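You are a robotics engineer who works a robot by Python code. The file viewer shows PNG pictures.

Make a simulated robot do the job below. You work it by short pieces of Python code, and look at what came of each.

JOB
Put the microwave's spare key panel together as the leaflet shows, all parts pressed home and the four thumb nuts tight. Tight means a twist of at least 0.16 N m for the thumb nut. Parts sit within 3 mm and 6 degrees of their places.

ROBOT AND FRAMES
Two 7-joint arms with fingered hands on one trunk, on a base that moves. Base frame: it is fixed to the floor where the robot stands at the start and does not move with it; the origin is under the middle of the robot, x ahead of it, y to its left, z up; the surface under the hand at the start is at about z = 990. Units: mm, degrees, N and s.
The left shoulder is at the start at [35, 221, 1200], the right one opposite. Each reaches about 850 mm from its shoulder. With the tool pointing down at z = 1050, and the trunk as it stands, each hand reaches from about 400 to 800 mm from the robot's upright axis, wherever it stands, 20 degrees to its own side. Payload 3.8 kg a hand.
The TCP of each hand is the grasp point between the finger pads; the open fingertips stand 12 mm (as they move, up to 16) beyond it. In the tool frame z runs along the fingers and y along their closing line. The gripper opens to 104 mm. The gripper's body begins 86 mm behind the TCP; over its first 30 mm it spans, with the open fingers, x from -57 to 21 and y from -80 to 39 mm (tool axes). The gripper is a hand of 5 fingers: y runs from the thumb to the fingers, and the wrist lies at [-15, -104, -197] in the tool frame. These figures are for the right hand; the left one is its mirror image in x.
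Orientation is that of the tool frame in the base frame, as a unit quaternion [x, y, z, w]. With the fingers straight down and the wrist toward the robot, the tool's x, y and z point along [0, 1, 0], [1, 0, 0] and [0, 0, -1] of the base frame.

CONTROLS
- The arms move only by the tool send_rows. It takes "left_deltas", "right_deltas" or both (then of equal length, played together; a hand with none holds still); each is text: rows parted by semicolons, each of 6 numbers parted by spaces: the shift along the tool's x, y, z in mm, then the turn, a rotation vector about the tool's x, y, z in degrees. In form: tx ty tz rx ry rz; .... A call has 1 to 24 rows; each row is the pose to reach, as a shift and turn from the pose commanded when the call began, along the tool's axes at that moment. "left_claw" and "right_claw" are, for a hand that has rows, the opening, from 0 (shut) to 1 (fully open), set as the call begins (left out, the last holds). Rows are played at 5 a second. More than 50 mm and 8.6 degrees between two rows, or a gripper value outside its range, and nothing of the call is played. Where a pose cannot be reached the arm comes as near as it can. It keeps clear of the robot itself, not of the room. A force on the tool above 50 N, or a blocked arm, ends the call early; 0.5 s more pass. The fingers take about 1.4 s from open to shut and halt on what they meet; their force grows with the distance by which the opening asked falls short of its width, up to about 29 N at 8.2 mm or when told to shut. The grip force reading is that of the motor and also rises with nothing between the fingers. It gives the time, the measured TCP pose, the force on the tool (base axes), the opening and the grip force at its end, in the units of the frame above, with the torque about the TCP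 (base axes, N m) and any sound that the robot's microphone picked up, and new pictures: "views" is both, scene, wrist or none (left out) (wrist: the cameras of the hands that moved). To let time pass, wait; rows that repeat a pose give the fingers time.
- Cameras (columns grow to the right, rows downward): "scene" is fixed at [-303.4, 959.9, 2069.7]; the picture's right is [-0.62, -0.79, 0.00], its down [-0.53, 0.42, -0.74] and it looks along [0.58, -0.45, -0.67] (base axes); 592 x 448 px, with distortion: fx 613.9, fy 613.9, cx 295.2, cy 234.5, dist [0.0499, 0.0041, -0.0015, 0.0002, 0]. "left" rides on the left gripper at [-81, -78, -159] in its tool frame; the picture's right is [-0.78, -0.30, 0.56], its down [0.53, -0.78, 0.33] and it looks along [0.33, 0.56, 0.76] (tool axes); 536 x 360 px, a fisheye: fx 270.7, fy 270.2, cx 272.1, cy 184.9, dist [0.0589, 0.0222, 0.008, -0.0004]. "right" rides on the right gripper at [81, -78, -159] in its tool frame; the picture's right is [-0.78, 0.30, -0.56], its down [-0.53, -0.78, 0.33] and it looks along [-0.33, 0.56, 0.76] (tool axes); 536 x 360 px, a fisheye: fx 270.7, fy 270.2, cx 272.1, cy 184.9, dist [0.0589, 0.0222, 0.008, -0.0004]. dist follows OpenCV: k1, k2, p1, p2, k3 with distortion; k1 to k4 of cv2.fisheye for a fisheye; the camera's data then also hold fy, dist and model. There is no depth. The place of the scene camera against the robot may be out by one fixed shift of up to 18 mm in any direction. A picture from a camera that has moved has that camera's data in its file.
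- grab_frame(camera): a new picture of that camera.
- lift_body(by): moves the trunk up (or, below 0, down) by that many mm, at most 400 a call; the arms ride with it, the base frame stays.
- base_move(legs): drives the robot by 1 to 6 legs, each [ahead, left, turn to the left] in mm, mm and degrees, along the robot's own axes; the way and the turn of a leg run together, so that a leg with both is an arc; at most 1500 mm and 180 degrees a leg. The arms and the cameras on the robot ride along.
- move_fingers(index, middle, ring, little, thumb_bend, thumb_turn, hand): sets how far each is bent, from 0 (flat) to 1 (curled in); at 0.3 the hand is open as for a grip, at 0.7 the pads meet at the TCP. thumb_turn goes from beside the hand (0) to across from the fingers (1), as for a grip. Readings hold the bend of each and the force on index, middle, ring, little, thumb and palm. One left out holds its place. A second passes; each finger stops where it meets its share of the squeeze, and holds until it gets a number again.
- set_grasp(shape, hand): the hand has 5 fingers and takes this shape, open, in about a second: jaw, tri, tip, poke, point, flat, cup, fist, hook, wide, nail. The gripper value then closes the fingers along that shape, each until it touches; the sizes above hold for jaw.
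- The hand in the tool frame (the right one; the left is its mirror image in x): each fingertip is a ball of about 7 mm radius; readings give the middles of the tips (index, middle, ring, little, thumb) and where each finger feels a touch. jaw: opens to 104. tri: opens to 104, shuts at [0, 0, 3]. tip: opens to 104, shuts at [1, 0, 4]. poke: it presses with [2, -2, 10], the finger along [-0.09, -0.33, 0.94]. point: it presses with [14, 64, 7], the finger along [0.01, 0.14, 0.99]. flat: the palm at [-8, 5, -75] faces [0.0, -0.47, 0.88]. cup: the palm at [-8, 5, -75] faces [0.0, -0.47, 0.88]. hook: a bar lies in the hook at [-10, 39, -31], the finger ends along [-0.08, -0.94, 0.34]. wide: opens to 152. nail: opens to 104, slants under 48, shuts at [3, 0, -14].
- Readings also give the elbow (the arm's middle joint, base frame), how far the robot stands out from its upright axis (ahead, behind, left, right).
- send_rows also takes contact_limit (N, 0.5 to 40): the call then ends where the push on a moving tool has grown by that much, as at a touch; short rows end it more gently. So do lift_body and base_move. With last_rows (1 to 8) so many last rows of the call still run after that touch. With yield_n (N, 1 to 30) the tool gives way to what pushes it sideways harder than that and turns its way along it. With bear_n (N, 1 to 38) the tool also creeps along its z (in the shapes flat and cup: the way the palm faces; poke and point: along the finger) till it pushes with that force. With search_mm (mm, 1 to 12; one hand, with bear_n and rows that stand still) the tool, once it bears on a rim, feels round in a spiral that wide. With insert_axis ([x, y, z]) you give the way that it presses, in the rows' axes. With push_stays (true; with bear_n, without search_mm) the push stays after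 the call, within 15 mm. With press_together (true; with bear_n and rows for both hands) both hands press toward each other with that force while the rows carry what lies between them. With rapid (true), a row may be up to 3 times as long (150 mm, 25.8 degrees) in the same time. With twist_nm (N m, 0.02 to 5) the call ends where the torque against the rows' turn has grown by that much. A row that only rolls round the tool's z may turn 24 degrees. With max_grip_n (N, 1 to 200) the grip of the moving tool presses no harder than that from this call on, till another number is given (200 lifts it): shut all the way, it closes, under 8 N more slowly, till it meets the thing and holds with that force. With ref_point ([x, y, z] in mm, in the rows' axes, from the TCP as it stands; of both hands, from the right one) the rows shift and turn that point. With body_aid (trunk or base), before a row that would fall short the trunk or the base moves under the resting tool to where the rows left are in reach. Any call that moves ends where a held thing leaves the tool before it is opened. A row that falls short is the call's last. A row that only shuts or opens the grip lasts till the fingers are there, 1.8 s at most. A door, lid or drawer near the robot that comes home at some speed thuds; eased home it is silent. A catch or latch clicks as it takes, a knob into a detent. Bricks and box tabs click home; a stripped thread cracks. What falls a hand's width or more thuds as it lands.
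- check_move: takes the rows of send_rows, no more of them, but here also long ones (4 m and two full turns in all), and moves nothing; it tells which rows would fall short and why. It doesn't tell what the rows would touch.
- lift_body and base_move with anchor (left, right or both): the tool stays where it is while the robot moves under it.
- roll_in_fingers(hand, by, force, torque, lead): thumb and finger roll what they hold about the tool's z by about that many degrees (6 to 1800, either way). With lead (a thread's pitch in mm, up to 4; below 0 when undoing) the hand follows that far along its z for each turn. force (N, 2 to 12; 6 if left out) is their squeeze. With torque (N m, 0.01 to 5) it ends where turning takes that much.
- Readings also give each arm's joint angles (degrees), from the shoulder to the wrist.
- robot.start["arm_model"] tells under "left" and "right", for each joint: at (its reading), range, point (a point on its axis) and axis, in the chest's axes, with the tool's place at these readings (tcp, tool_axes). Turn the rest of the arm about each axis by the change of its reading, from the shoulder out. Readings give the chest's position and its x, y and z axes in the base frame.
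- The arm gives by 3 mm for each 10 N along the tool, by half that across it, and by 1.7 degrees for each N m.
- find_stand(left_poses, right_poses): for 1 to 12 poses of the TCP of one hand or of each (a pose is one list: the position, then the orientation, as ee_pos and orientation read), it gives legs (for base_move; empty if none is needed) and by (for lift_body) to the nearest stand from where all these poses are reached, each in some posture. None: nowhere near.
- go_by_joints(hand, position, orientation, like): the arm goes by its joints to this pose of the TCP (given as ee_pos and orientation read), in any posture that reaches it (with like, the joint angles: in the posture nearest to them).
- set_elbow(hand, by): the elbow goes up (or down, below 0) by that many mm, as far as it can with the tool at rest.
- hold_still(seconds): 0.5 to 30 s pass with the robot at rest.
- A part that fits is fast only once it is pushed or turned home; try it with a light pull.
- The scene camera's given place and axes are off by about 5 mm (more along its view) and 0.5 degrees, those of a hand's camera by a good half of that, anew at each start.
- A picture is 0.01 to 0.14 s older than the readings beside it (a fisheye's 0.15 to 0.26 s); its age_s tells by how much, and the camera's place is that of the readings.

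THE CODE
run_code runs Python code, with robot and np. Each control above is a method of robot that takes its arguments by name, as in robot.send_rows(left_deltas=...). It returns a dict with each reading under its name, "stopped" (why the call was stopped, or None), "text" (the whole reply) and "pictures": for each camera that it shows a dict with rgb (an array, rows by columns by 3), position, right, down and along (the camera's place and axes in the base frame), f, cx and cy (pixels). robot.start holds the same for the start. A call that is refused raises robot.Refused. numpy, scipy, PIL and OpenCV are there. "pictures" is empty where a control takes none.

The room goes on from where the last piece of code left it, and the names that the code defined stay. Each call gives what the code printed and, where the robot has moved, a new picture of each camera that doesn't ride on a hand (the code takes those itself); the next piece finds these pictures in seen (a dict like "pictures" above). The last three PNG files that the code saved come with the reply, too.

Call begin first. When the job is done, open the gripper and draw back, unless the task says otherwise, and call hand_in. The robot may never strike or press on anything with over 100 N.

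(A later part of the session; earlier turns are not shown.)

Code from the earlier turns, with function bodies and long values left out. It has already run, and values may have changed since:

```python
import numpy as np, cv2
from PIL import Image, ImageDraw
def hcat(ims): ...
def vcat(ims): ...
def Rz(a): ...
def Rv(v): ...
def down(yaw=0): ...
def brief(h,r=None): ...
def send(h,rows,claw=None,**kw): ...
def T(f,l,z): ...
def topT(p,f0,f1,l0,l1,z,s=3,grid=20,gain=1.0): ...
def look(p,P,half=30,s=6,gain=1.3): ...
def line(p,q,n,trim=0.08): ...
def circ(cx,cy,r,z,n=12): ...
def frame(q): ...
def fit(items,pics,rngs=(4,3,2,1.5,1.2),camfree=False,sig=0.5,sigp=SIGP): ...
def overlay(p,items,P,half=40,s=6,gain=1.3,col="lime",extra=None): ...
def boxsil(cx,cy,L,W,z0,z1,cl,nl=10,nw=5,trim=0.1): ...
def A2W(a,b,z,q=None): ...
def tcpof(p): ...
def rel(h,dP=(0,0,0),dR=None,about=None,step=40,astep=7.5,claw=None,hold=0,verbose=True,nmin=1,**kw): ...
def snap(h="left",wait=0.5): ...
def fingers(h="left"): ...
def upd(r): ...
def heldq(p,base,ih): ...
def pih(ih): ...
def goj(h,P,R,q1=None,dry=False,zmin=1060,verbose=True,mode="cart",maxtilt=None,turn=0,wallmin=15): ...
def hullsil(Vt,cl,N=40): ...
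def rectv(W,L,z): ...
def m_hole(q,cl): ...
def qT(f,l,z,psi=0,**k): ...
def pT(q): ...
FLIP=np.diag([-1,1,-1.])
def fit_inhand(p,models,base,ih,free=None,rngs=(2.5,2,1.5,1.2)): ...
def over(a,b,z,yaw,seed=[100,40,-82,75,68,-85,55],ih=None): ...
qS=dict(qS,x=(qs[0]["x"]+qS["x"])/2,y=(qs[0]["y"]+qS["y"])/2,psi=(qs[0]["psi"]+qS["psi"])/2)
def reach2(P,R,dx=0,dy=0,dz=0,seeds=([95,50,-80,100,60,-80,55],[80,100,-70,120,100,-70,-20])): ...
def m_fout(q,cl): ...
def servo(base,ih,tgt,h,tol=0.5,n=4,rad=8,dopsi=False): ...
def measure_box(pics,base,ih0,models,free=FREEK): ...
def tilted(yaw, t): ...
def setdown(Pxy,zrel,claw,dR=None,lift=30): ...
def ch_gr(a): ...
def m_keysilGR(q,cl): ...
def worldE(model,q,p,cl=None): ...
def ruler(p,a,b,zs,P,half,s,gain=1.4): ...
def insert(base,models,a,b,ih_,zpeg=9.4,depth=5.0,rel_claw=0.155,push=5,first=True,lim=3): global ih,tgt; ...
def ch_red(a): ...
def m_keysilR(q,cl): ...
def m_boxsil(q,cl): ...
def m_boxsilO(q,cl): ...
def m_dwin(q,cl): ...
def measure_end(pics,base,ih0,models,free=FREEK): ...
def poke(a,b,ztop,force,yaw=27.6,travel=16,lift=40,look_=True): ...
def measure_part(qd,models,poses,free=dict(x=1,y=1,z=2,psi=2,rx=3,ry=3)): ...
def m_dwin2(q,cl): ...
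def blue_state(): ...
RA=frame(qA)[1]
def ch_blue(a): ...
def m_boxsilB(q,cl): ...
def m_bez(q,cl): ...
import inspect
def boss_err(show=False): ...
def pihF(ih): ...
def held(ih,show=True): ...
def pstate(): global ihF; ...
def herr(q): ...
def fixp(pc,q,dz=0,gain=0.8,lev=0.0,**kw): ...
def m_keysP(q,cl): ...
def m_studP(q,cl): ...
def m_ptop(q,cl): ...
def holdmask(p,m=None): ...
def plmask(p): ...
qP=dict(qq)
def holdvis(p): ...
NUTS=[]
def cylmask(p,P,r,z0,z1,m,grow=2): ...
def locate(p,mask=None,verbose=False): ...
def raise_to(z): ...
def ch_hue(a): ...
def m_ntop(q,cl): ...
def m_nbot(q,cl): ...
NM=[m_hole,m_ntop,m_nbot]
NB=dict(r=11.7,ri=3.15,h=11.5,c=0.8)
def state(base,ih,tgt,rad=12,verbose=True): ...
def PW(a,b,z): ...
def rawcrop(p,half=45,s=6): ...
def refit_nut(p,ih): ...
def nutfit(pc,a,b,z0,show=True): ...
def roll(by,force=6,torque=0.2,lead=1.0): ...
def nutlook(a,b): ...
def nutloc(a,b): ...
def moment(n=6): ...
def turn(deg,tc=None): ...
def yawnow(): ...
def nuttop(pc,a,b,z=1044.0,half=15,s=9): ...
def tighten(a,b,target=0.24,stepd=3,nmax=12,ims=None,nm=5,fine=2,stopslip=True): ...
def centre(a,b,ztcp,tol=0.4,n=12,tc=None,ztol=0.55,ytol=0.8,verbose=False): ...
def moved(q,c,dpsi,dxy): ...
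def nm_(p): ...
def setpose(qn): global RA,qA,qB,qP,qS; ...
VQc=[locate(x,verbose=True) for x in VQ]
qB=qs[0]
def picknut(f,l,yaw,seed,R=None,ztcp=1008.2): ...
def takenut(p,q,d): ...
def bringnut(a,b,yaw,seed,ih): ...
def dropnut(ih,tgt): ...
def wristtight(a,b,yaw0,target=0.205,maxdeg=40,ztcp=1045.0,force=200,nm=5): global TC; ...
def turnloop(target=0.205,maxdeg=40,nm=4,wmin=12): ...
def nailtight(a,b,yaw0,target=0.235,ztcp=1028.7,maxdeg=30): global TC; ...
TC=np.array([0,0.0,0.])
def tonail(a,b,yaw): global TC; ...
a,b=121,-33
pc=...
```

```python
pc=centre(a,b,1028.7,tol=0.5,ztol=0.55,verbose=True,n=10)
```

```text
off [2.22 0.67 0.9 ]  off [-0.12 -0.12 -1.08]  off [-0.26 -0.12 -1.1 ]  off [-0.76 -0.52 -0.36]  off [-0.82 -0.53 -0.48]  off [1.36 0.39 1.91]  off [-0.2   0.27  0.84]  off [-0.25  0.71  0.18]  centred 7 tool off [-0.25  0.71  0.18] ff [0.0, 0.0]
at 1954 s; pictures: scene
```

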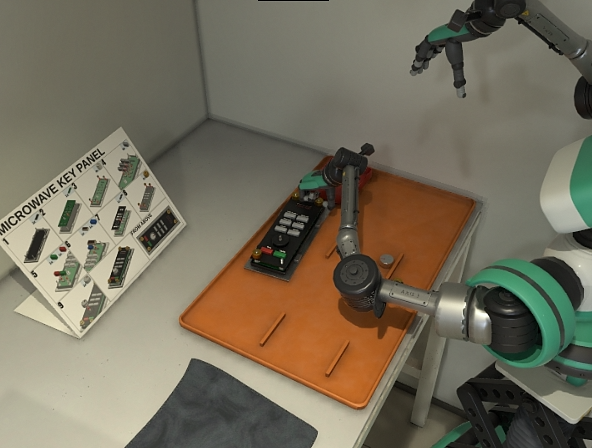

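```python
log=nailtight(a,b,yawnow(),target=0.235,maxdeg=34)
```

```text
centred 0 tool off [-0.31  0.7   0.25] ff [0.0, 0.1]
   w 15.2 ff [26.6, 0.0, 0.0, 0.0, 27.1, 0.1] tips [[-2.5, 15.7, -12.5], [8.7, -2.4, -58.5], [-1.1, -17.6, -13.9]] touch [[-0.3, 9.5, -8.6], None, None, None, [0.9, -11.8, -8.4]] meanF [1.21, -4.12, 0.58]
   M [ 0.    0.03 -0.15]
   w 15.1 ff [26.6, 0.0, 0.0, 0.1, 27.0, 0.0] tips [[-2.5, 15.7, -12.5], [8.7, -2.4, -58.5], [-1.1, -17.6, -13.9]] touch [[-0.8, 10.0, -8.7], None, None, None, [-0.1, -12.4, -9.4]] meanF [1.19, -3.0, 1.04]
   M [-0.    0.01 -0.18]
   w 14.8 ff [26.3, 0.0, 0.0, 0.0, 27.3, 0.0] tips [[-2.5, 15.7, -12.5], [8.7, -2.4, -58.5], [-1.9, -18.5, -14.3]] touch [[-0.5, 9.8, -7.3], None, None, None, [-0.2, -11.9, -8.4]] meanF [0.49, -2.33, -0.58]
   M [ 0.   -0.01 -0.19]
   4.0 deg Mz -0.133 +-0.008 F [ 1.5 -1.1 -1.2] ff [25.8, 25.8] tips [[-2.5, 15.7, -12.5], [-2.8, -17.1, -14.4]] w 14.3
   8.0 deg Mz -0.028 +-0.002 F [ 2.6 -0.3 -1.1] ff [28.2, 26.5] tips [[-2.5, 15.7, -12.5], [-4.2, -17.6, -13.8]] w 14.3
  12.0 deg Mz 0.128 +-0.023 F [ 0.8  2.1 -0.4] ff [28.2, 26.4] tips [[-3.6, 15.1, -12.4], [-4.0, -17.1, -14.0]] w 13.3
  14.5 deg Mz 0.231 +-0.010 F [-2.6  1.  -2.9] ff [28.6, 27.8] tips [[-3.6, 15.1, -12.4], [-2.5, -16.7, -14.0]] w 13.5
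  16.0 deg Mz 0.263 +-0.007 F [-2.7  2.  -1.9] ff [28.9, 29.3] tips [[-3.6, 15.1, -12.4], [-1.8, -17.2, -14.2]] w 13.1
   w 13.1 ff [28.9, 0.1, 0.1, 0.0, 29.3, 0.1] tips [[-3.6, 15.1, -12.4], [8.7, -2.4, -58.5], [-1.8, -17.2, -14.2]] touch [[-2.3, 10.7, -8.0], None, None, None, [-2.1, -12.0, -11.6]] meanF [-2.88, 2.15, -1.78]
left p [ 656.2  148.8 1028.9] z [ 0.01  0.   -1.  ] yaw -3.6 F [-2.1, 1.6, -2.3] M [0.02, -0.09, 0.26] w 13.1 gf 29.4 ff [28.9, 0.1, 0.1, 0.0, 29.3, 0.1] | stop: None
max 0.263 yaw -4.1 cam [ 1.1 -0.5  0.5] ff [0.0, 0.0, 0.0, 0.1, 0.0, 0.0]
at 1983 s; pictures: scene, b.png
```

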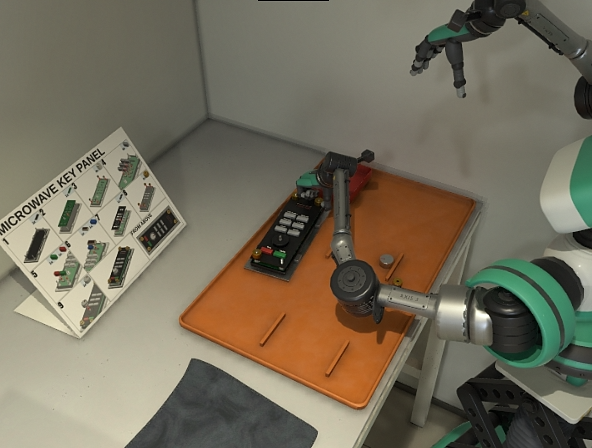

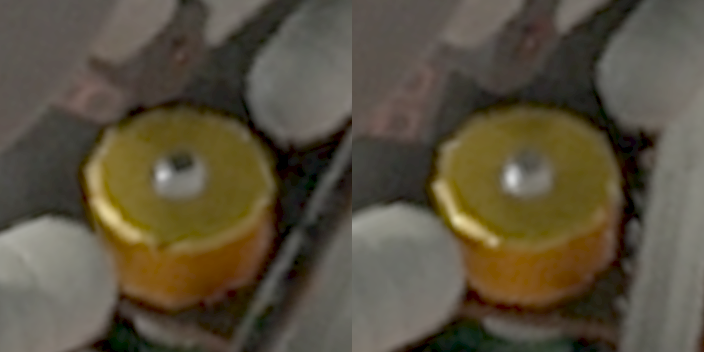

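```python
rel("left",[0,0,45],step=8,verbose=False); raise_to(1110)
upd(robot.set_grasp(shape="tip",hand="left")); send("left",[[0]*6],claw=0.33)
SD=([95,50,-80,100,60,-80,55],[80,100,-70,120,100,-70,-20],[75,70,-62,115,90,-68,0],[90,45,-62,60,100,-80,-45])
for dx in (-80,-120,-160):
    print("dx",dx)
    print(" N4",[(y,reach2(T(373,17,1008),down(y),dx,seeds=SD)) for y in (-45,-20,5,30)])
    print(" stud",[(y,reach2(PW(-121,-33,1030),down(y),dx,seeds=SD)) for y in (5,45)])
    print(" knob",[(y,reach2(T(424,-34,1012),down(y),dx,seeds=SD)) for y in (-45,0,45,60)])
    print(" shaft",[(y,reach2(PW(-56,0,1075),down(y),dx,seeds=SD)) for y in (-60,-45,-20,20)])
```

```text
dx -80
 N4 [(-45, (16, [76, 73, -70, 128, 80, -58, 11])), (-20, (9, [82, 71, -76, 135, 61, -67, 48])), (5, (8, [87, 63, -82, 136, 52, -85, 78])), (30, (12, [105, 52, -101, 132, 58, -97, 109]))]
 stud [(5, (47, [78, 58, -63, 84, 63, -68, 29])), (45, (29, [90, 51, -79, 82, 50, -86, 74]))]
 knob [(-45, (31, [74, 58, -66, 113, 78, -63, 8])), (0, (23, [85, 53, -79, 121, 53, -81, 68])), (45, (21, [114, 35, -110, 111, 70, -94, 120])), (60, (19, [119, 27, -116, 105, 80, -96, 133]))]
 shaft [(-60, None), (-45, (27, [92, 30, -55, 29, 87, -79, -49])), (-20, (45, [87, 41, -61, 55, 77, -70, -10])), (20, (38, [90, 40, -70, 66, 54, -77, 43]))]
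dx -120
 N4 [(-45, (25, [72, 66, -64, 119, 80, -62, 7])), (-20, (18, [78, 65, -72, 126, 62, -68, 43])), (5, (16, [86, 59, -80, 128, 52, -83, 74])), (30, (20, [105, 49, -100, 124, 58, -93, 104]))]
 stud [(5, (48, [81, 50, -64, 70, 62, -67, 24])), (45, (31, [89, 42, -76, 68, 47, -84, 69]))]
 knob [(-45, (40, [76, 52, -67, 104, 79, -64, 3])), (0, (32, [85, 49, -78, 112, 53, -79, 63])), (45, (21, [110, 32, -107, 102, 67, -94, 114])), (60, (19, [115, 25, -114, 95, 77, -96, 126]))]
 shaft [(-60, None), (-45, None), (-20, (26, [93, 26, -56, 28, 74, -69, -23])), (20, (42, [92, 30, -66, 47, 52, -73, 35]))]
dx -160
 N4 [(-45, (34, [73, 60, -65, 110, 81, -63, 2])), (-20, (27, [75, 59, -68, 117, 62, -69, 38])), (5, (25, [84, 55, -78, 119, 52, -82, 69])), (30, (23, [102, 46, -98, 115, 57, -92, 99]))]
 stud [(5, (50, [84, 40, -63, 54, 61, -65, 16])), (45, (35, [89, 32, -71, 50, 43, -80, 61]))]
 knob [(-45, (51, [78, 46, -67, 93, 80, -64, -2])), (0, (38, [84, 44, -77, 102, 53, -77, 58])), (45, (22, [106, 29, -104, 92, 64, -93, 108])), (60, (19, [111, 22, -111, 84, 74, -96, 120]))]
 shaft [(-60, None), (-45, None), (-20, None), (20, None)]
at 1988 s; pictures: scene
```

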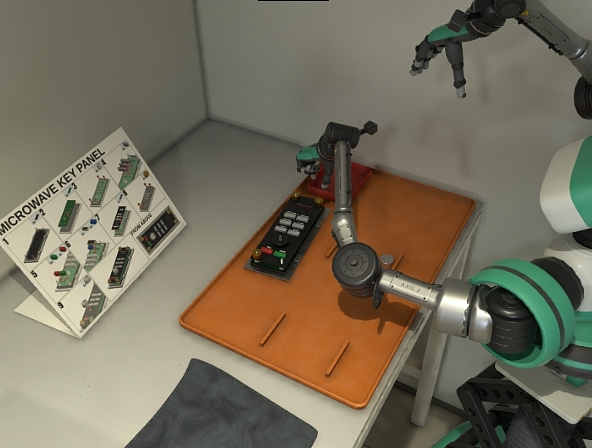

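```python
goj("left",T(600,20,1110),down(-40),q1=[85,55,-68,95,88,-70,-5],zmin=1075,verbose=False)
r=upd(robot.base_move(legs=[[-130,0,0]])); print(r["robot x, y, heading"],r["stopped"])
p,q,d=picknut(373,17,-48,[75,64,-64,116,82,-63,2])
```

```text
[-130.9, -0.1, -0.2] None
goj q1 [ 81.  63. -60. 114.  90. -71.   2.] margin 30 n 1 wall/elbow/lowest [ 326.   85. 1074.] tilt 0 jump 21
left p [ 336.5  160.2 1084.4] z [-0. -0. -1.] yaw -47.9 F [0.2, 0.3, 0.2] M [0.01, 0.01, 0.02] w 34.0 gf 0.0 ff [0.1, 0.0, 0.0, 0.1, 0.1, 0.0] | stop: None
   q [80.7, 62.8, -60.3, 114.6, 89.7, -71.2, 2.5]
  part f 374.0 l 17.3 z 1007.0 psi(T) 0.0 rx 0.0 ry 0.0 inl 36 / 53 pinch off [-1.6 -0.2 26.9]
  part f 373.4 l 16.6 z 1007.0 psi(T) 0.0 rx 0.0 ry 0.0 inl 30 / 39 pinch off [ 0.8  0.7 14.4]
at 1996 s; pictures: scene, a.png
```

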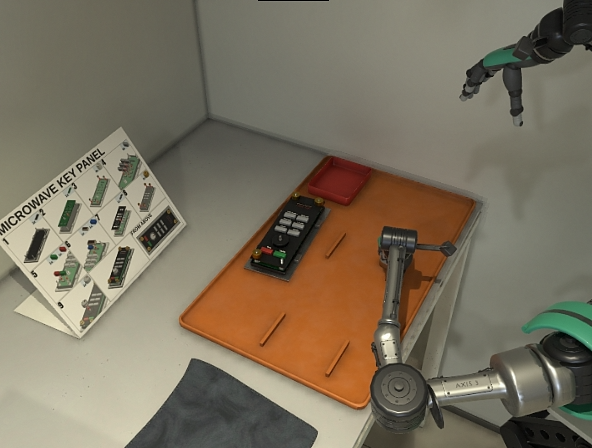

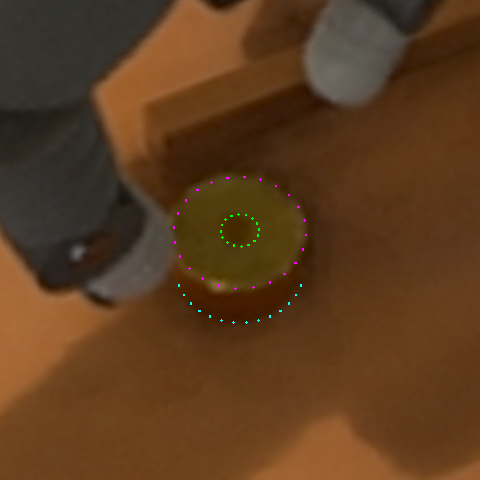

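```python
ihn=takenut(p,q,d); raise_to(1100)
a,b=-121,-33
over(a,b,1092,38,seed=[92,42,-76,65,48,-82,60],ih=ihn)
p=snap(); pc=locate(p,cylmask(p,tcpof(p)[0],12,1075,1093,p["mask"].copy()),verbose=True)
overlay(pc,[(m_keysP,qP),(m_studP,qP),(m_fout,qP),(holdvis(pc),qB)],A2W(-30,0,1030,qS),130,3.5,gain=2).save("a.png")
```

```text
w 18.1 ff [4.1, 0.0, 0.1, 0.0, 3.1, 0.0] tips [[-0.1, 16.0, 3.2], [7.9, -4.4, -53.4], [0.6, -18.0, 3.0]] touch [[-0.4, 10.9, 5.7], None, None, None, [1.4, -10.7, 2.8]] meanF [-0.64, 0.0, 0.3]
  grasp z 1007.1 ih0 (array([ 0.58, -0.62,  0.09]), array([ -0.15,   0.2 , -70.7 ])) w 18.2 [3.1, 0.0, 0.1, 0.0, 3.1, 0.0]
  inhand (array([ 1.93, -0.36,  0.05]), array([-0.28,  1.17,  0.  ])) 24 37
  inhand (array([ 0.95, -0.47,  0.12]), array([ 0.88, -1.15, -0.  ])) 18 32
goj q1 [ 95.  41. -74.  63.  51. -84.  57.] margin 31 n 1 wall/elbow/lowest [ 326.   84. 1074.] tilt 5 jump 55
left p [ 538.9  352.7 1091.6] z [ 0. -0. -1.] yaw 38.0 F [0.3, 0.5, -0.9] M [0.03, -0.02, 0.0] w 17.8 gf 2.6 ff [3.8, 0.0, 0.1, 0.1, 3.5, 0.0] | stop: None
   q [95.2, 41.1, -74.1, 63.5, 51.4, -84.5, 57.3]
  cam [ 1.01 -0.2  -0.07 -0.04  0.03  0.04] 226 / 262
at 2008 s; pictures: scene, a.png
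```

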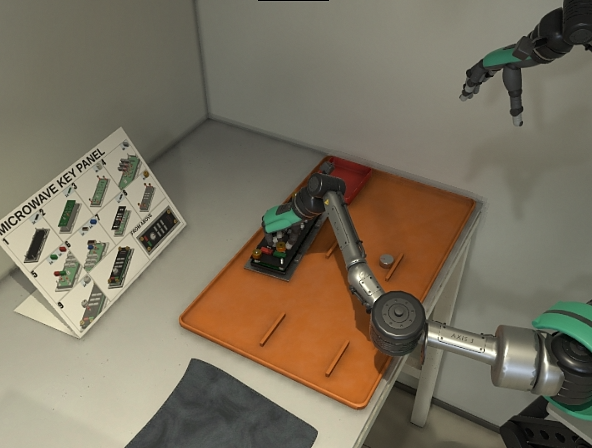

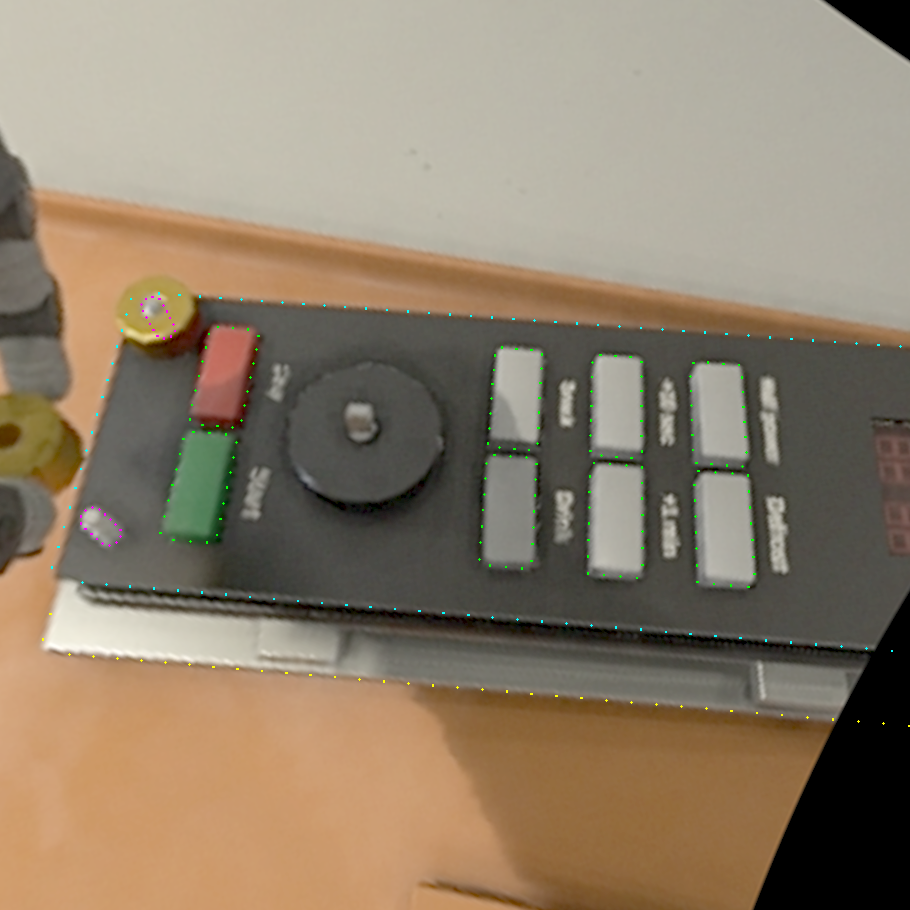

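```python
fingers(); p=snap()
q_,ih_,info=fit_inhand(p,[m_hole,m_ntop,m_nbot],dict(NB,r=11.2),ihn,free=dict(x=2,y=2,z=.3,rx=4,ry=4),rngs=(3,2.5,2,1.5,1.2)); print(pih(ih_),info["inl"],info["n"])
ihn=refit_nut(p,(ihn[0],FLIP))
hcat([overlay(p,[(m,heldq(p,NB,ihn)) for m in NM],tcpof(p)[0],22,10),overlay(p,[(m,q_) for m in NM],tcpof(p)[0],22,10),rawcrop(p,37,6)]).save("b.png")
```

```text
w 19.0 ff [3.0, 0.1, 0.0, 0.0, 2.9, 0.0] tips [[0.5, 16.8, 4.1], [8.9, -4.5, -55.3], [-0.8, -17.2, 2.9]] touch [[1.1, 12.4, 4.5], None, None, None, [1.9, -11.1, 3.4]] meanF [0.2, -0.23, -0.31]
(array([2.33, 0.2 , 0.12]), array([ 1.45, -1.22, -0.  ])) 34 41
  inhand (array([2.33, 0.2 , 0.13]), array([ 0., -0., -0.])) r 11.22 26 33
at 2008 s; pictures: scene, b.png
```

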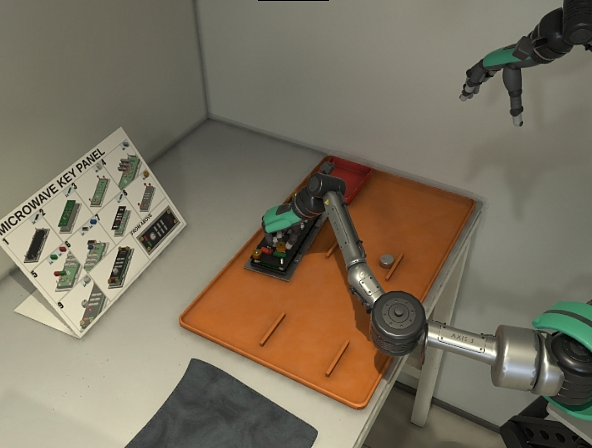

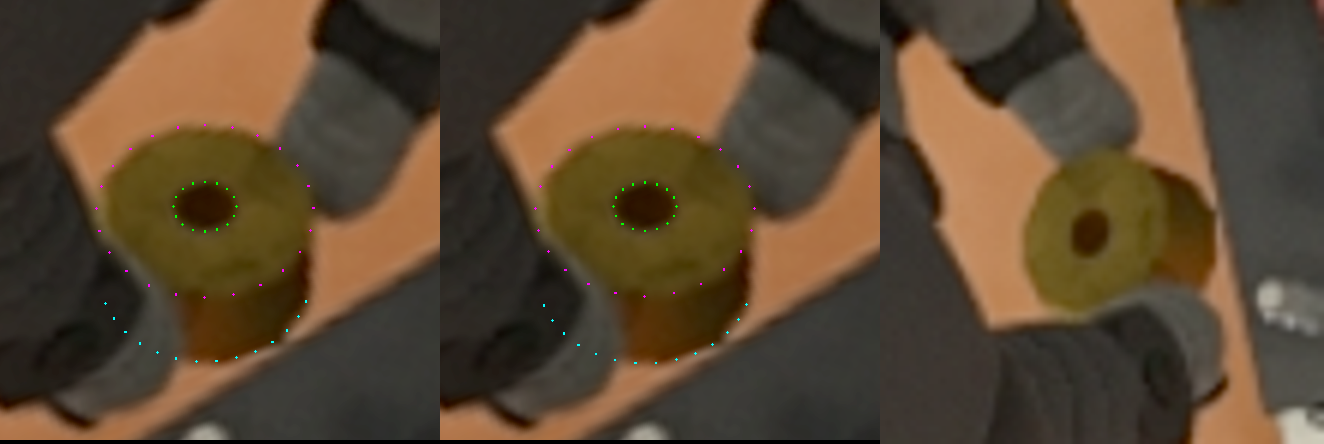

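```python
ihn=(ihn[0],Rv([0.7,-0.6,0])@FLIP)
tgt=PW(a,b,1046.3)
pc,q,bot,e=servo(NB,ihn,tgt,8,n=1,rad=12); ihn=refit_nut(pc,ihn)
im0=overlay(pc,[(m,heldq(pc,NB,ihn)) for m in NM]+[(m_studP,qP)],tgt+[0,0,8],28,8)
pc,q,bot,e=servo(NB,ihn,tgt,2.2,tol=0.5,n=6,rad=12); ih2=refit_nut(pc,ihn); im0.save("a.png")
if np.linalg.norm(ih2[0]-ihn[0])<0.4 and np.hypot(*e[:2])<0.6:
    ihn=ih2; zb=dropnut(ihn,tgt)
```

```text
err a,b,z [ 0.16  0.3  34.81] psi 8.9 rx -0.9 ry 0.2 | cam [ 1.  -0.2  0. ] 235 / 270 F [0.43, 0.08, -0.25]
  err a,b,z [-0.4   0.57  9.24] psi 8.9 rx -0.9 ry 0.2 | cam [ 0.6 -0.6  0.7] 207 / 247 F [0.23, -0.19, 0.1]
  inhand (array([2.48, 0.3 , 0.13]), array([ 0.7, -0.6, -0. ])) r 11.92 25 30
  err a,b,z [-0.5   0.63  9.25] psi 8.9 rx -0.9 ry 0.2 | cam [ 0.6 -0.5  0.7] 196 / 243 F [-0.03, -0.1, -0.38]
  err a,b,z [-0.54 -0.64  1.74] psi 8.9 rx -1.0 ry 0.1 | cam [ 1.  -0.6  0.8] 205 / 240 F [-0.29, -0.32, -1.13]
  err a,b,z [0.17 0.97 2.31] psi 8.9 rx -0.9 ry 0.1 | cam [0.8 0.  0.7] 202 / 234 F [-0.13, -0.11, -0.62]
  err a,b,z [-0.23 -0.13  2.55] psi 8.9 rx -0.9 ry 0.1 | cam [ 0.3 -0.4  1.1] 198 / 229 F [0.08, -0.09, -0.03]
  inhand (array([2.43, 0.39, 0.13]), array([ 0.7, -0.6, -0. ])) r 12.06 30 34
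left p [ 539.   353.9 1047.4] z [ 0. -0. -1.] yaw 38.0 F [0.9, -0.3, 2.2] M [0.02, -0.02, -0.01] w 17.2 gf 4.3 ff [4.1, 0.0, 0.0, 0.0, 3.3, 0.0] | stop: stopped in row 19 (left hand): the force on the tool changed by as much as was asked; the commanded pose now lies on the row's line, as far along as the tool got
  err a,b,z [ 0.53  0.39 -9.82] psi 8.9 rx -0.9 ry 0.1 | cam [ 1.1 -1.   0.9] 189 / 222 F [1.02, -0.14, 2.04]
   w 18.9 ff [6.4, 0.0, 0.1, 0.0, 5.6, 0.0] tips [[0.6, 16.4, 4.1], [9.6, -3.1, -57.1], [0.3, -16.2, 3.6]] touch [[-0.3, 12.2, 4.6], None, None, None, [0.8, -10.9, 3.0]] meanF [1.02, -0.14, 2.04]
  inhand (array([2.33, 0.32, 0.13]), array([ 0.7, -0.6, -0. ])) r 11.74 23 32
bottom 1036.5
at 2020 s; pictures: scene, a.png, b.png
```

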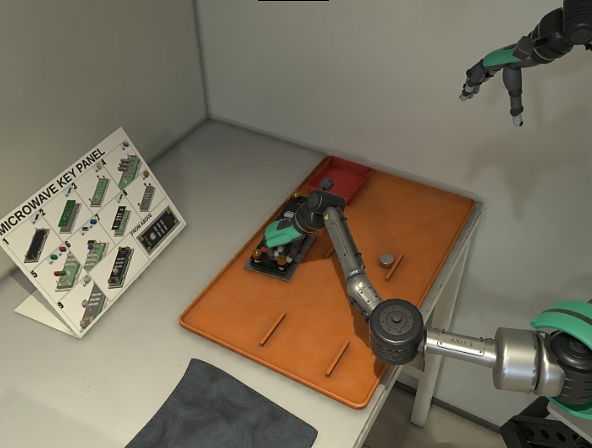

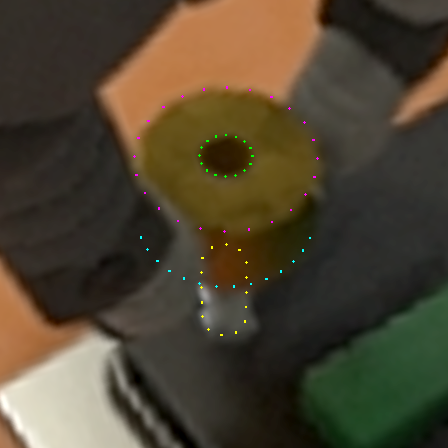

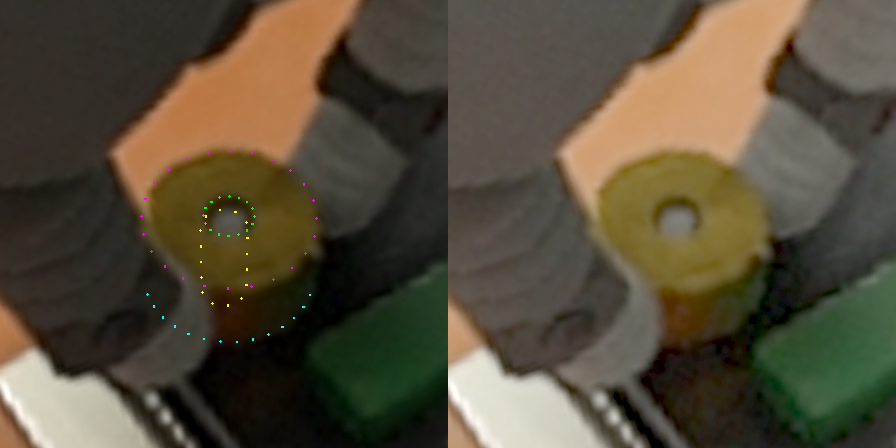

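```python
send("left",[[0]*6]*2,claw=0.30); TC=np.array([0,0.,0.])
rel("left",[0,0,0.5],Rz(45-yawnow()),verbose=False)
pc=centre(a,b,1047.3,tol=0.5,ztol=0.7); im0=look(pc,tgt,22,9,gain=2)
r=roll(720,torque=None,lead=0.8); pc,q,im1=nutlook(a,b); fingers()
hcat([im0,im1]).save("b.png")
```

```text
centred 2 tool off [ 0.44 -0.72 -0.18] ff [0.0, 0.1]
roll: ['fingers rolled: 717.0', 'strokes: 20'] | stopped: None | pos [535.6, 354.7, 1044.4] yaw 45.0 t 2067.0
  nut top 1044.78 r 11.40 15 21 tcp [  -0.33   -0.34 1046.06]
   w 26.7 ff [0.1, 0.0, 0.0, 0.1, 0.0, 0.0] tips [[-0.3, 21.0, 4.7], [9.0, -4.6, -47.2], [-0.3, -21.5, 2.9]] touch None meanF [0.05, -0.17, -0.39]
at 2068 s; pictures: scene, b.png
```

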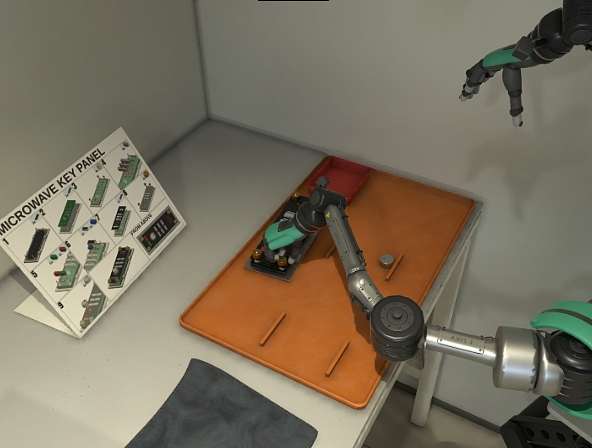

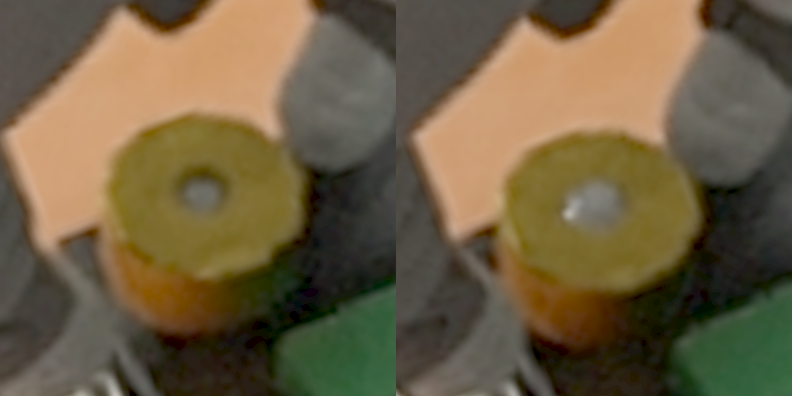

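```python
ims=[im1]
for k in range(2):
    r=roll(150,force=7,torque=None,lead=0.2); pc,q,im=nutlook(a,b); ims.append(im)
    if r["stopped"] or abs(yawnow()-45)>5: break
fingers(); hcat(ims).save("b.png")
```

```text
roll: ['fingers rolled: 149.0', 'strokes: 5'] | stopped: None | pos [535.6, 354.8, 1044.5] yaw 45.0 t 2080.7
  nut top 1045.48 r 11.97 16 23 tcp [  -0.3    -0.33 1046.05]
roll: ['fingers rolled: 147.0', 'strokes: 6'] | stopped: None | pos [536.7, 355.0, 1048.0] yaw 45.0 t 2096.3
  nut top 1044.26 r 11.96 14 23 tcp [  -0.38   -0.55 1048.99]
   w 28.7 ff [0.0, 0.0, 0.1, 0.1, 0.0, 0.0] tips [[0.1, 20.8, 4.7], [8.5, -4.2, -47.6], [1.2, -22.0, 2.8]] touch None meanF [-0.3, 0.12, 0.29]
at 2097 s; pictures: scene, b.png
```

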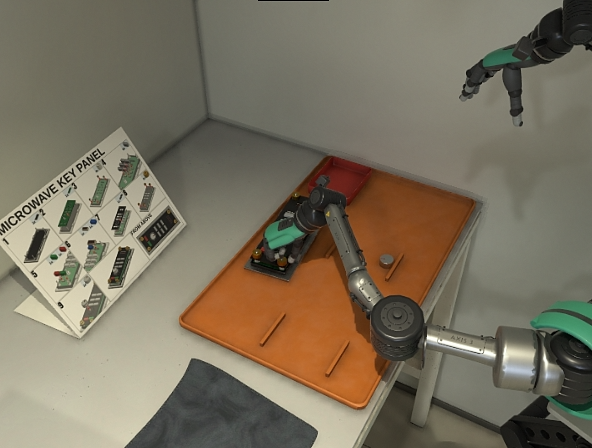

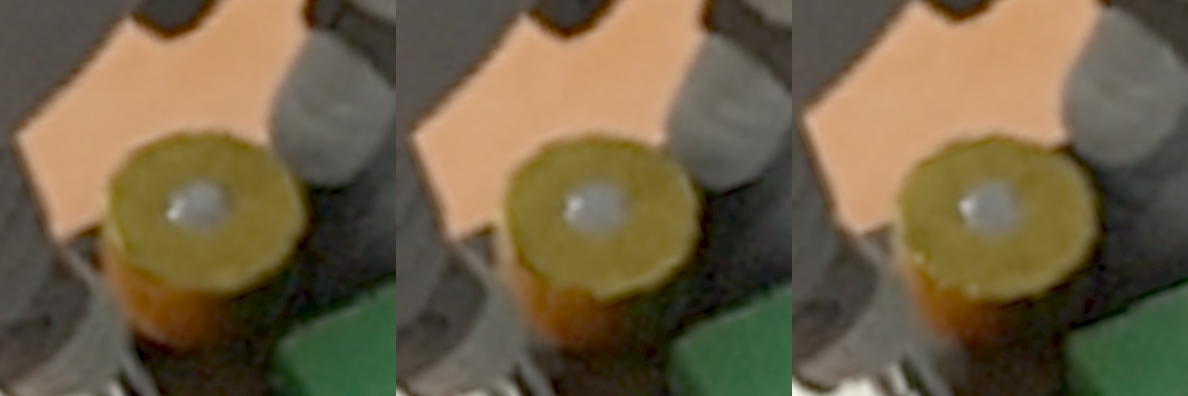

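```python
pc=tonail(a,b,44)
log=nailtight(a,b,44,target=0.235,maxdeg=28)
```

```text
NOT centred 1 tool off [ 0.17 -1.41 -2.32] ff [0.0, 0.1]
  centred 1 tool off [-0.71  0.19 -0.85] ff [0.0, 0.0]
  centred 4 tool off [-0.4  -0.12 -0.27] ff [0.0, 0.0]
   w 17.1 ff [12.9, 0.1, 0.1, 0.0, 12.0, 0.0] tips [[-2.3, 16.0, -12.4], [8.8, -3.2, -57.6], [-3.0, -16.8, -15.1]] touch [[-1.3, 11.4, -10.0], None, None, None, [-2.5, -11.4, -11.5]] meanF [0.59, 0.44, 1.4]
   M [ 0.03 -0.01 -0.02]
   w 16.8 ff [14.0, 0.0, 0.1, 0.0, 12.5, 0.0] tips [[-2.3, 16.0, -12.4], [8.3, -2.6, -59.1], [-3.0, -16.8, -15.1]] touch [[-2.1, 11.2, -8.9], None, None, None, [-3.8, -11.5, -11.5]] meanF [0.95, 1.73, -0.08]
   M [-0.01  0.01 -0.02]
   4.0 deg Mz -0.115 +-0.009 F [ 2.5  0.8 -0.4] ff [27.0, 25.9] tips [[-2.3, 16.0, -12.4], [-2.4, -17.3, -14.8]] w 16.0
   8.0 deg Mz -0.030 +-0.004 F [ 3.   1.6 -0.1] ff [25.7, 22.9] tips [[-2.3, 16.0, -12.4], [-3.1, -17.2, -14.8]] w 15.9
  12.0 deg Mz 0.062 +-0.013 F [ 1.4  1.2 -0.6] ff [25.6, 24.0] tips [[-2.3, 16.0, -12.4], [-4.5, -17.8, -14.9]] w 15.9
  16.0 deg Mz 0.148 +-0.007 F [ 1.2  1.5 -1. ] ff [25.6, 24.2] tips [[-2.3, 16.0, -12.4], [-3.5, -17.6, -14.7]] w 16.0
  18.5 deg Mz 0.185 +-0.006 F [1.6 1.9 1.6] ff [26.8, 26.0] tips [[-2.3, 16.0, -12.4], [-2.5, -17.0, -15.0]] w 16.0
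  20.0 deg Mz 0.170 +-0.007 F [2.3 1.8 1.6] ff [27.0, 26.2] tips [[-2.3, 16.0, -12.4], [-2.5, -17.0, -15.0]] w 16.0
  22.5 deg Mz 0.182 +-0.013 F [2.2 2.  1.4] ff [27.0, 26.5] tips [[-2.3, 16.0, -12.4], [-2.5, -17.0, -15.0]] w 16.0
  24.0 deg Mz 0.180 +-0.000 F [ 2.7 -0.5  1.6] ff [26.7, 23.9] tips [[-2.3, 16.0, -12.4], [-2.5, -17.0, -15.0]] w 16.0
  25.5 deg Mz 0.190 +-0.010 F [3.7 0.5 0.2] ff [27.2, 23.1] tips [[-2.3, 16.0, -12.4], [-2.5, -17.0, -15.0]] w 16.0
  27.0 deg Mz 0.207 +-0.002 F [3.8 0.6 0.3] ff [27.3, 22.9] tips [[-2.3, 16.0, -12.4], [-2.5, -17.0, -15.0]] w 16.0
  28.5 deg Mz 0.158 +-0.009 F [4.5 0.2 0.7] ff [27.8, 22.4] tips [[-2.3, 16.0, -12.4], [-2.5, -17.0, -15.0]] w 16.0
   w 16.0 ff [27.8, 0.0, 0.0, 0.0, 22.4, 0.1] tips [[-2.3, 16.0, -12.4], [8.3, -2.6, -59.1], [-2.5, -17.0, -15.0]] touch [[0.4, 10.9, -7.9], None, None, None, [-0.7, -10.3, -10.8]] meanF [4.63, 0.21, 0.77]
left p [ 537.6  358.2 1028.3] z [ 0. -0. -1.] yaw 15.7 F [4.2, 0.1, 0.6] M [-0.07, 0.13, 0.16] w 16.0 gf 28.9 ff [27.8, 0.0, 0.0, 0.0, 22.4, 0.1] | stop: None
max 0.207 yaw 15.7 cam [1.4 0.1 1. ] ff [0.0, 0.1, 0.1, 0.0, 0.1, 0.0]
at 2152 s; pictures: scene, b.png
```

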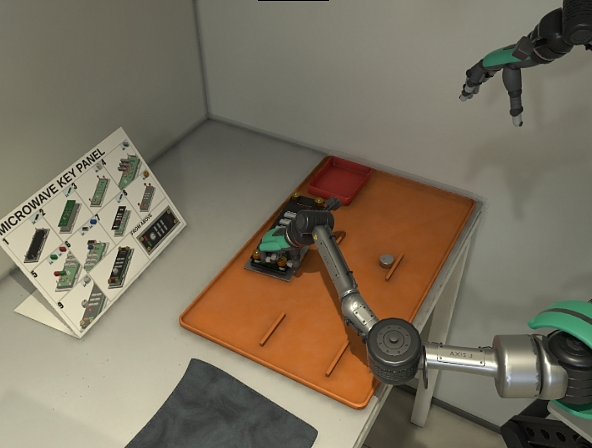

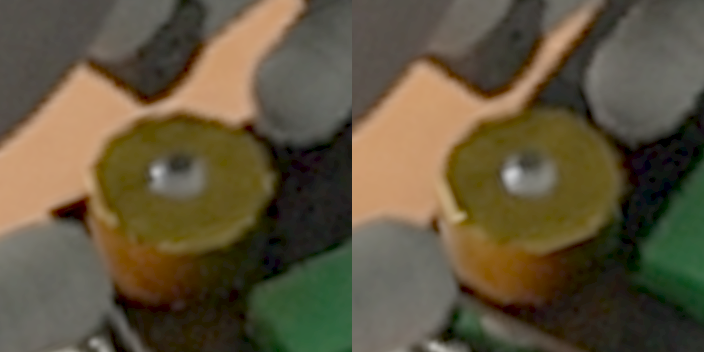

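```python
log=nailtight(a,b,43,target=0.235,maxdeg=29)
```

```text
centred 7 tool off [0.   0.21 0.06] ff [0.0, 0.1]
   w 16.6 ff [26.6, 0.1, 0.0, 0.0, 26.4, 0.0] tips [[-2.7, 16.5, -12.2], [8.5, -2.3, -57.8], [-2.4, -17.6, -14.9]] touch [[-0.5, 10.7, -9.3], None, None, None, [-0.6, -11.1, -10.2]] meanF [0.57, 0.29, 0.79]
   M [-0.01  0.01 -0.04]
   w 16.6 ff [26.6, 0.0, 0.0, 0.0, 26.4, 0.0] tips [[-2.7, 16.5, -12.2], [8.5, -2.3, -57.8], [-2.4, -17.6, -14.9]] touch [[-1.4, 11.3, -9.2], None, None, None, [-1.8, -11.3, -10.2]] meanF [0.21, 0.4, 1.1]
   M [ 0.   -0.01 -0.05]
   w 16.6 ff [26.6, 0.0, 0.0, 0.0, 26.3, 0.0] tips [[-2.7, 16.5, -12.2], [8.5, -2.3, -57.8], [-2.4, -17.6, -14.9]] touch [[-1.4, 11.3, -9.0], None, None, None, [-0.6, -11.1, -10.4]] meanF [0.65, 0.67, 0.79]
   M [ 0.02 -0.01 -0.05]
   4.0 deg Mz 0.040 +-0.012 F [-1.6  0.8 -1. ] ff [26.3, 26.3] tips [[-2.8, 15.0, -13.6], [-3.6, -17.0, -15.1]] w 15.0
   8.0 deg Mz 0.142 +-0.024 F [-1.   2.6 -0.7] ff [25.9, 24.3] tips [[-2.8, 15.0, -13.6], [-4.2, -17.3, -14.5]] w 14.6
  10.5 deg Mz 0.195 +-0.013 F [-0.6  2.4  0.8] ff [27.2, 25.0] tips [[-2.8, 15.0, -13.6], [-4.2, -17.3, -14.5]] w 14.6
  12.0 deg Mz 0.194 +-0.013 F [-0.1  0.   2.6] ff [28.6, 27.9] tips [[-2.8, 15.0, -13.6], [-2.3, -16.7, -13.7]] w 14.8
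  13.5 deg Mz 0.175 +-0.005 F [1.1 2.  2.7] ff [29.3, 26.5] tips [[-2.8, 15.0, -13.6], [-2.4, -17.4, -15.4]] w 14.8
  15.0 deg Mz 0.215 +-0.006 F [1.6 1.8 2.8] ff [28.9, 25.3] tips [[-2.8, 15.0, -13.6], [-3.0, -17.1, -15.2]] w 14.8
  16.5 deg Mz 0.229 +-0.008 F [-0.4  2.8  1.6] ff [28.3, 25.8] tips [[-2.8, 15.0, -13.6], [-3.4, -17.4, -14.0]] w 14.8
  18.0 deg Mz 0.230 +-0.005 F [1.9 2.3 1.7] ff [27.7, 23.9] tips [[-2.8, 15.0, -13.6], [-3.4, -17.4, -14.0]] w 14.8
  19.5 deg Mz 0.232 +-0.006 F [0.3 2.5 1.6] ff [27.2, 24.9] tips [[-2.8, 15.0, -13.6], [-3.4, -17.4, -14.0]] w 14.8
  21.0 deg Mz 0.227 +-0.005 F [0.1 0.3 1.3] ff [27.1, 25.9] tips [[-2.8, 15.0, -13.6], [-3.4, -17.4, -14.0]] w 14.8
  22.5 deg Mz 0.210 +-0.000 F [2.1 1.4 1.5] ff [27.9, 24.5] tips [[-2.8, 15.0, -13.6], [-3.4, -17.4, -14.0]] w 14.8
  24.0 deg Mz 0.246 +-0.008 F [1.6 1.8 1.6] ff [27.9, 24.5] tips [[-2.8, 15.0, -13.6], [-3.4, -17.4, -14.0]] w 14.8
   w 14.8 ff [27.9, 0.0, 0.0, 0.1, 24.5, 0.1] tips [[-2.8, 15.0, -13.6], [8.5, -2.3, -57.8], [-3.4, -17.4, -14.0]] touch [[-0.9, 10.7, -9.7], None, None, None, [-2.1, -12.1, -9.8]] meanF [1.68, 1.56, 1.88]
left p [ 536.2  358.4 1028.3] z [-0.    0.01 -1.  ] yaw 19.2 F [1.3, 1.4, 1.8] M [0.02, 0.02, 0.22] w 14.8 gf 29.1 ff [27.9, 0.0, 0.0, 0.1, 24.5, 0.1] | stop: None
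max 0.246 yaw 18.8 cam [ 1.3 -0.3  0.7] ff [0.0, 0.0, 0.0, 0.1, 0.0, 0.1]
at 2214 s; pictures: scene, b.png
```

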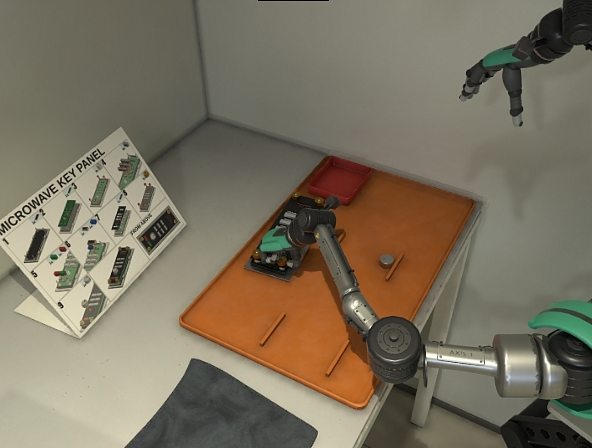

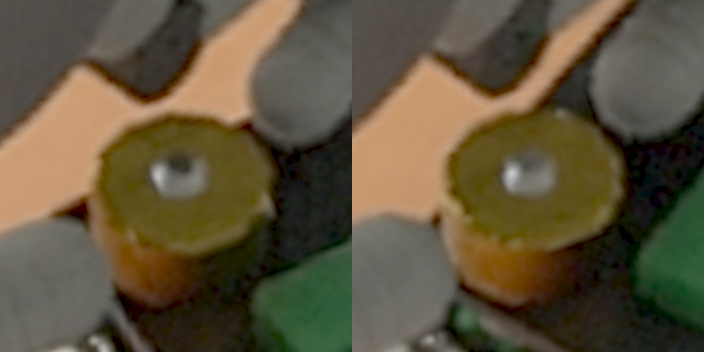

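```python
rel("left",[0,0,45],step=8,verbose=False); raise_to(1095); NUTS.append((-121,-33,1046))
upd(robot.set_grasp(shape="tip",hand="left")); send("left",[[0]*6],claw=0.42)
SV=[locate(snap(),verbose=True)]
goj("left",PW(-90,-25,1085),down(-5),q1=[88,45,-62,62,70,-68,5],zmin=1062,verbose=False); SV.append(locate(snap(),verbose=True))
goj("left",PW(-85,-10,1085),down(50),q1=[95,35,-78,55,48,-85,68],zmin=1062,verbose=False); SV.append(locate(snap(),verbose=True))
KV=[]
goj("left",T(430,-10,1075),down(40),q1=[108,35,-103,100,65,-92,108],zmin=1055); KV.append(snap())
goj("left",T(430,-10,1060),down(0),q1=[88,49,-80,110,55,-79,60],zmin=1040,verbose=False); KV.append(snap())
goj("left",T(424,-34,1058),down(-55),q1=[78,50,-65,98,88,-66,-10],zmin=1040,verbose=False); KV.append(snap())
vcat([hcat([look(x,PW(-56,0,1047),16,13,gain=2) for x in SV]),hcat([look(x,T(424,-34,1008),32,6.5) for x in KV])]).save("a.png")
```

```text
cam [ 1.46 -0.62  0.73 -0.    0.03 -0.02] 223 / 266
  cam [ 1.22  0.06 -0.24  0.01  0.05 -0.  ] 204 / 247
  cam [1.24 0.07 1.5  0.   0.02 0.03] 179 / 247
goj q1 [ 113.   39. -101.  103.   68.  -96.  102.] margin 19 n 3 wall/elbow/lowest [ 250.  125. 1064.] tilt 1 jump 28
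left p [ 399.8  156.9 1073.8] z [ 0.01  0.   -1.  ] yaw 39.9 F [-0.7, -0.3, -0.3] M [0.01, -0.02, 0.0] w 43.7 gf 0.0 ff [0.0, 0.0, 0.0, 0.0, 0.0, 0.1] | stop: None
   q [109.2, 39.2, -96.9, 103.4, 65.0, -97.8, 101.1]
at 2233 s; pictures: scene, a.png
```

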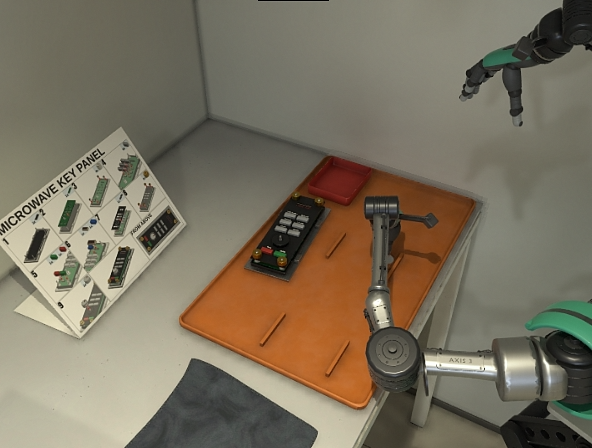

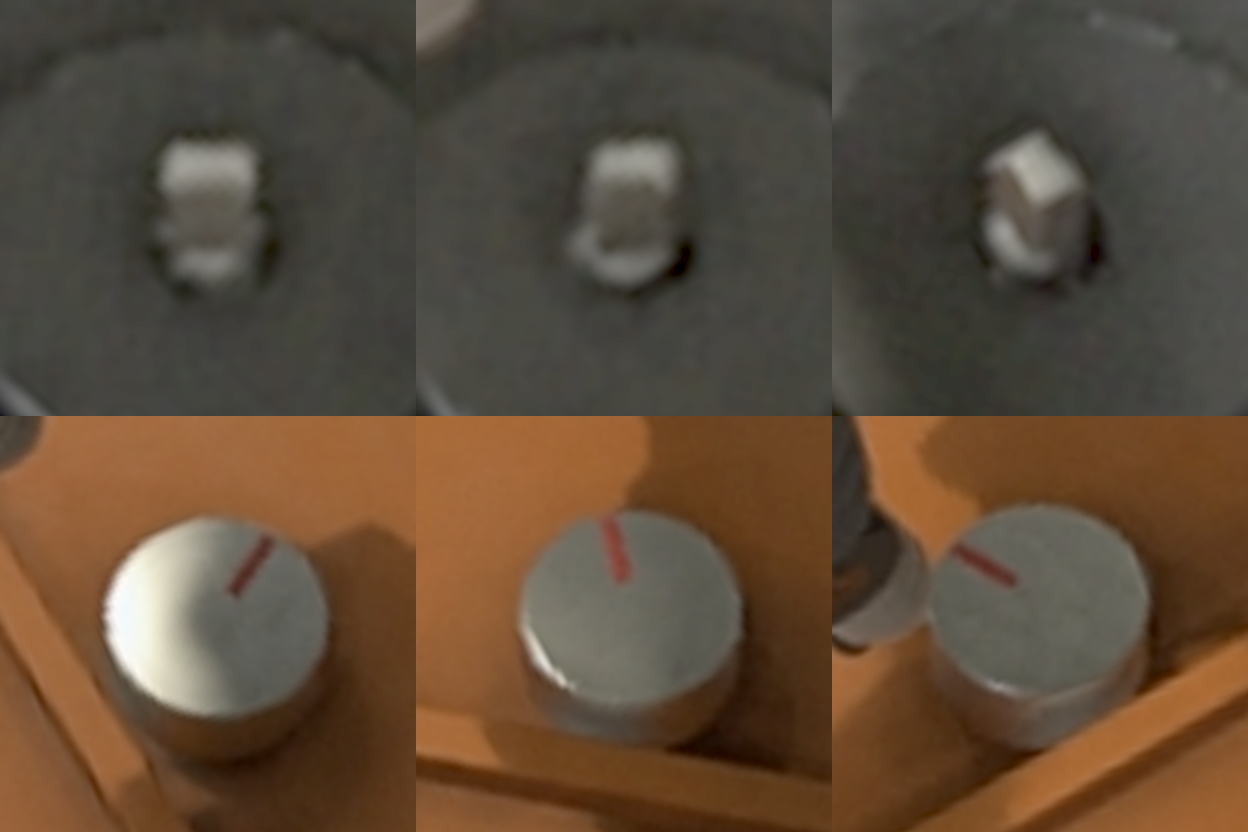

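```python
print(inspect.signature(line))
def ch_sat(a):
    a=a.astype(float); s=a.sum(-1,keepdims=True)+20; return 300*(a[...,:1]-a[...,2:3])/s
def m_ktop(q,cl): return circ(0,0,q["r"]-0.1,-0.2,32)
m_ktop.chan=ch_sat
def m_kptr(q,cl):
    w=q["pw"]/2; return np.vstack([line((q["p0"],w,0),(q["r"]-1,w,0),8,0.1),line((q["p0"],-w,0),(q["r"]-1,-w,0),8,0.1),line((q["p0"],-w,0),(q["p0"],w,0),2,0.3)])
def ch_g(a): return a[...,1:2].astype(float)
m_kptr.chan=ch_g
KM=[m_ktop,m_kptr]
# local a-axis (psi-90) is the pointer
qk=qT(424,-34,1013,psi=20+90,r=16.5,h=18,pw=2.4,p0=5)
hcat([topT(x,400,450,-60,-10,1013,s=8,grid=10) for x in KV]).save("b.png")
qs,_,info=fit([(m_ktop,qk,dict(x=3,y=3,z=3,r=1,psi=8,pw=.5,p0=1.5)),(m_kptr,qk,{})],KV,rngs=(4,3,2,1.5,1.2)); qk=qs[0]
print(pT(qk),{k:round(float(qk[k]),2) for k in("r","pw","p0")},info["inl"],info["n"],"pointer world %.1f"%(qk["psi"]-90))
qs,_,info=fit([(m_nbot,qk,dict(h=3))],KV[:2],rngs=(4,3,2,1.5,1.2)); print("h",qs[0]["h"],info["inl"],info["n"])
def m_blade(q,cl): return hullsil(np.vstack([rectv(q["bl"],q["bw"],0),rectv(q["bl"],q["bw"],-6)]),cl,28)
def m_bladetop(q,cl): return boxsil(0,0,q["bl"],q["bw"],0,0,cl,4,3,0.2)
P=PW(-56,0,1053); qh=dict(x=P[0],y=P[1],z=1053,psi=qP["psi"],rx=0,ry=0,bl=7,bw=4.4)
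qs,_,info=fit([(m_bladetop,qh,dict(x=1,y=1,z=2,psi=4,bl=1,bw=1))],SV+VQc[1:]+[locate(x) for x in []],rngs=(2,1.5,1.2,1)); qh=qs[0]
print((RA.T@(frame(qh)[0]-PW(-56,0,0))).round(2),"psi",qh["psi"]-qP["psi"],qh["bl"],qh["bw"],info["inl"],info["n"])
vcat([hcat([overlay(x,[(m_bladetop,qh)],PW(-56,0,1047),16,13,gain=2) for x in SV]),hcat([overlay(x,[(m,qk) for m in KM+[m_nbot]],T(424,-34,1008),32,6.5) for x in KV])]).save("a.png")
```

```text
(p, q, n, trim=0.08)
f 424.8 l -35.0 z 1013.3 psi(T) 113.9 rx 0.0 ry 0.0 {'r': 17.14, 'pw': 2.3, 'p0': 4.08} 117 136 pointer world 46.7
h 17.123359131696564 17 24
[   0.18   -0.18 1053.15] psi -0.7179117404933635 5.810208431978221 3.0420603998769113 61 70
at 2233 s; pictures: b.png, a.png
```

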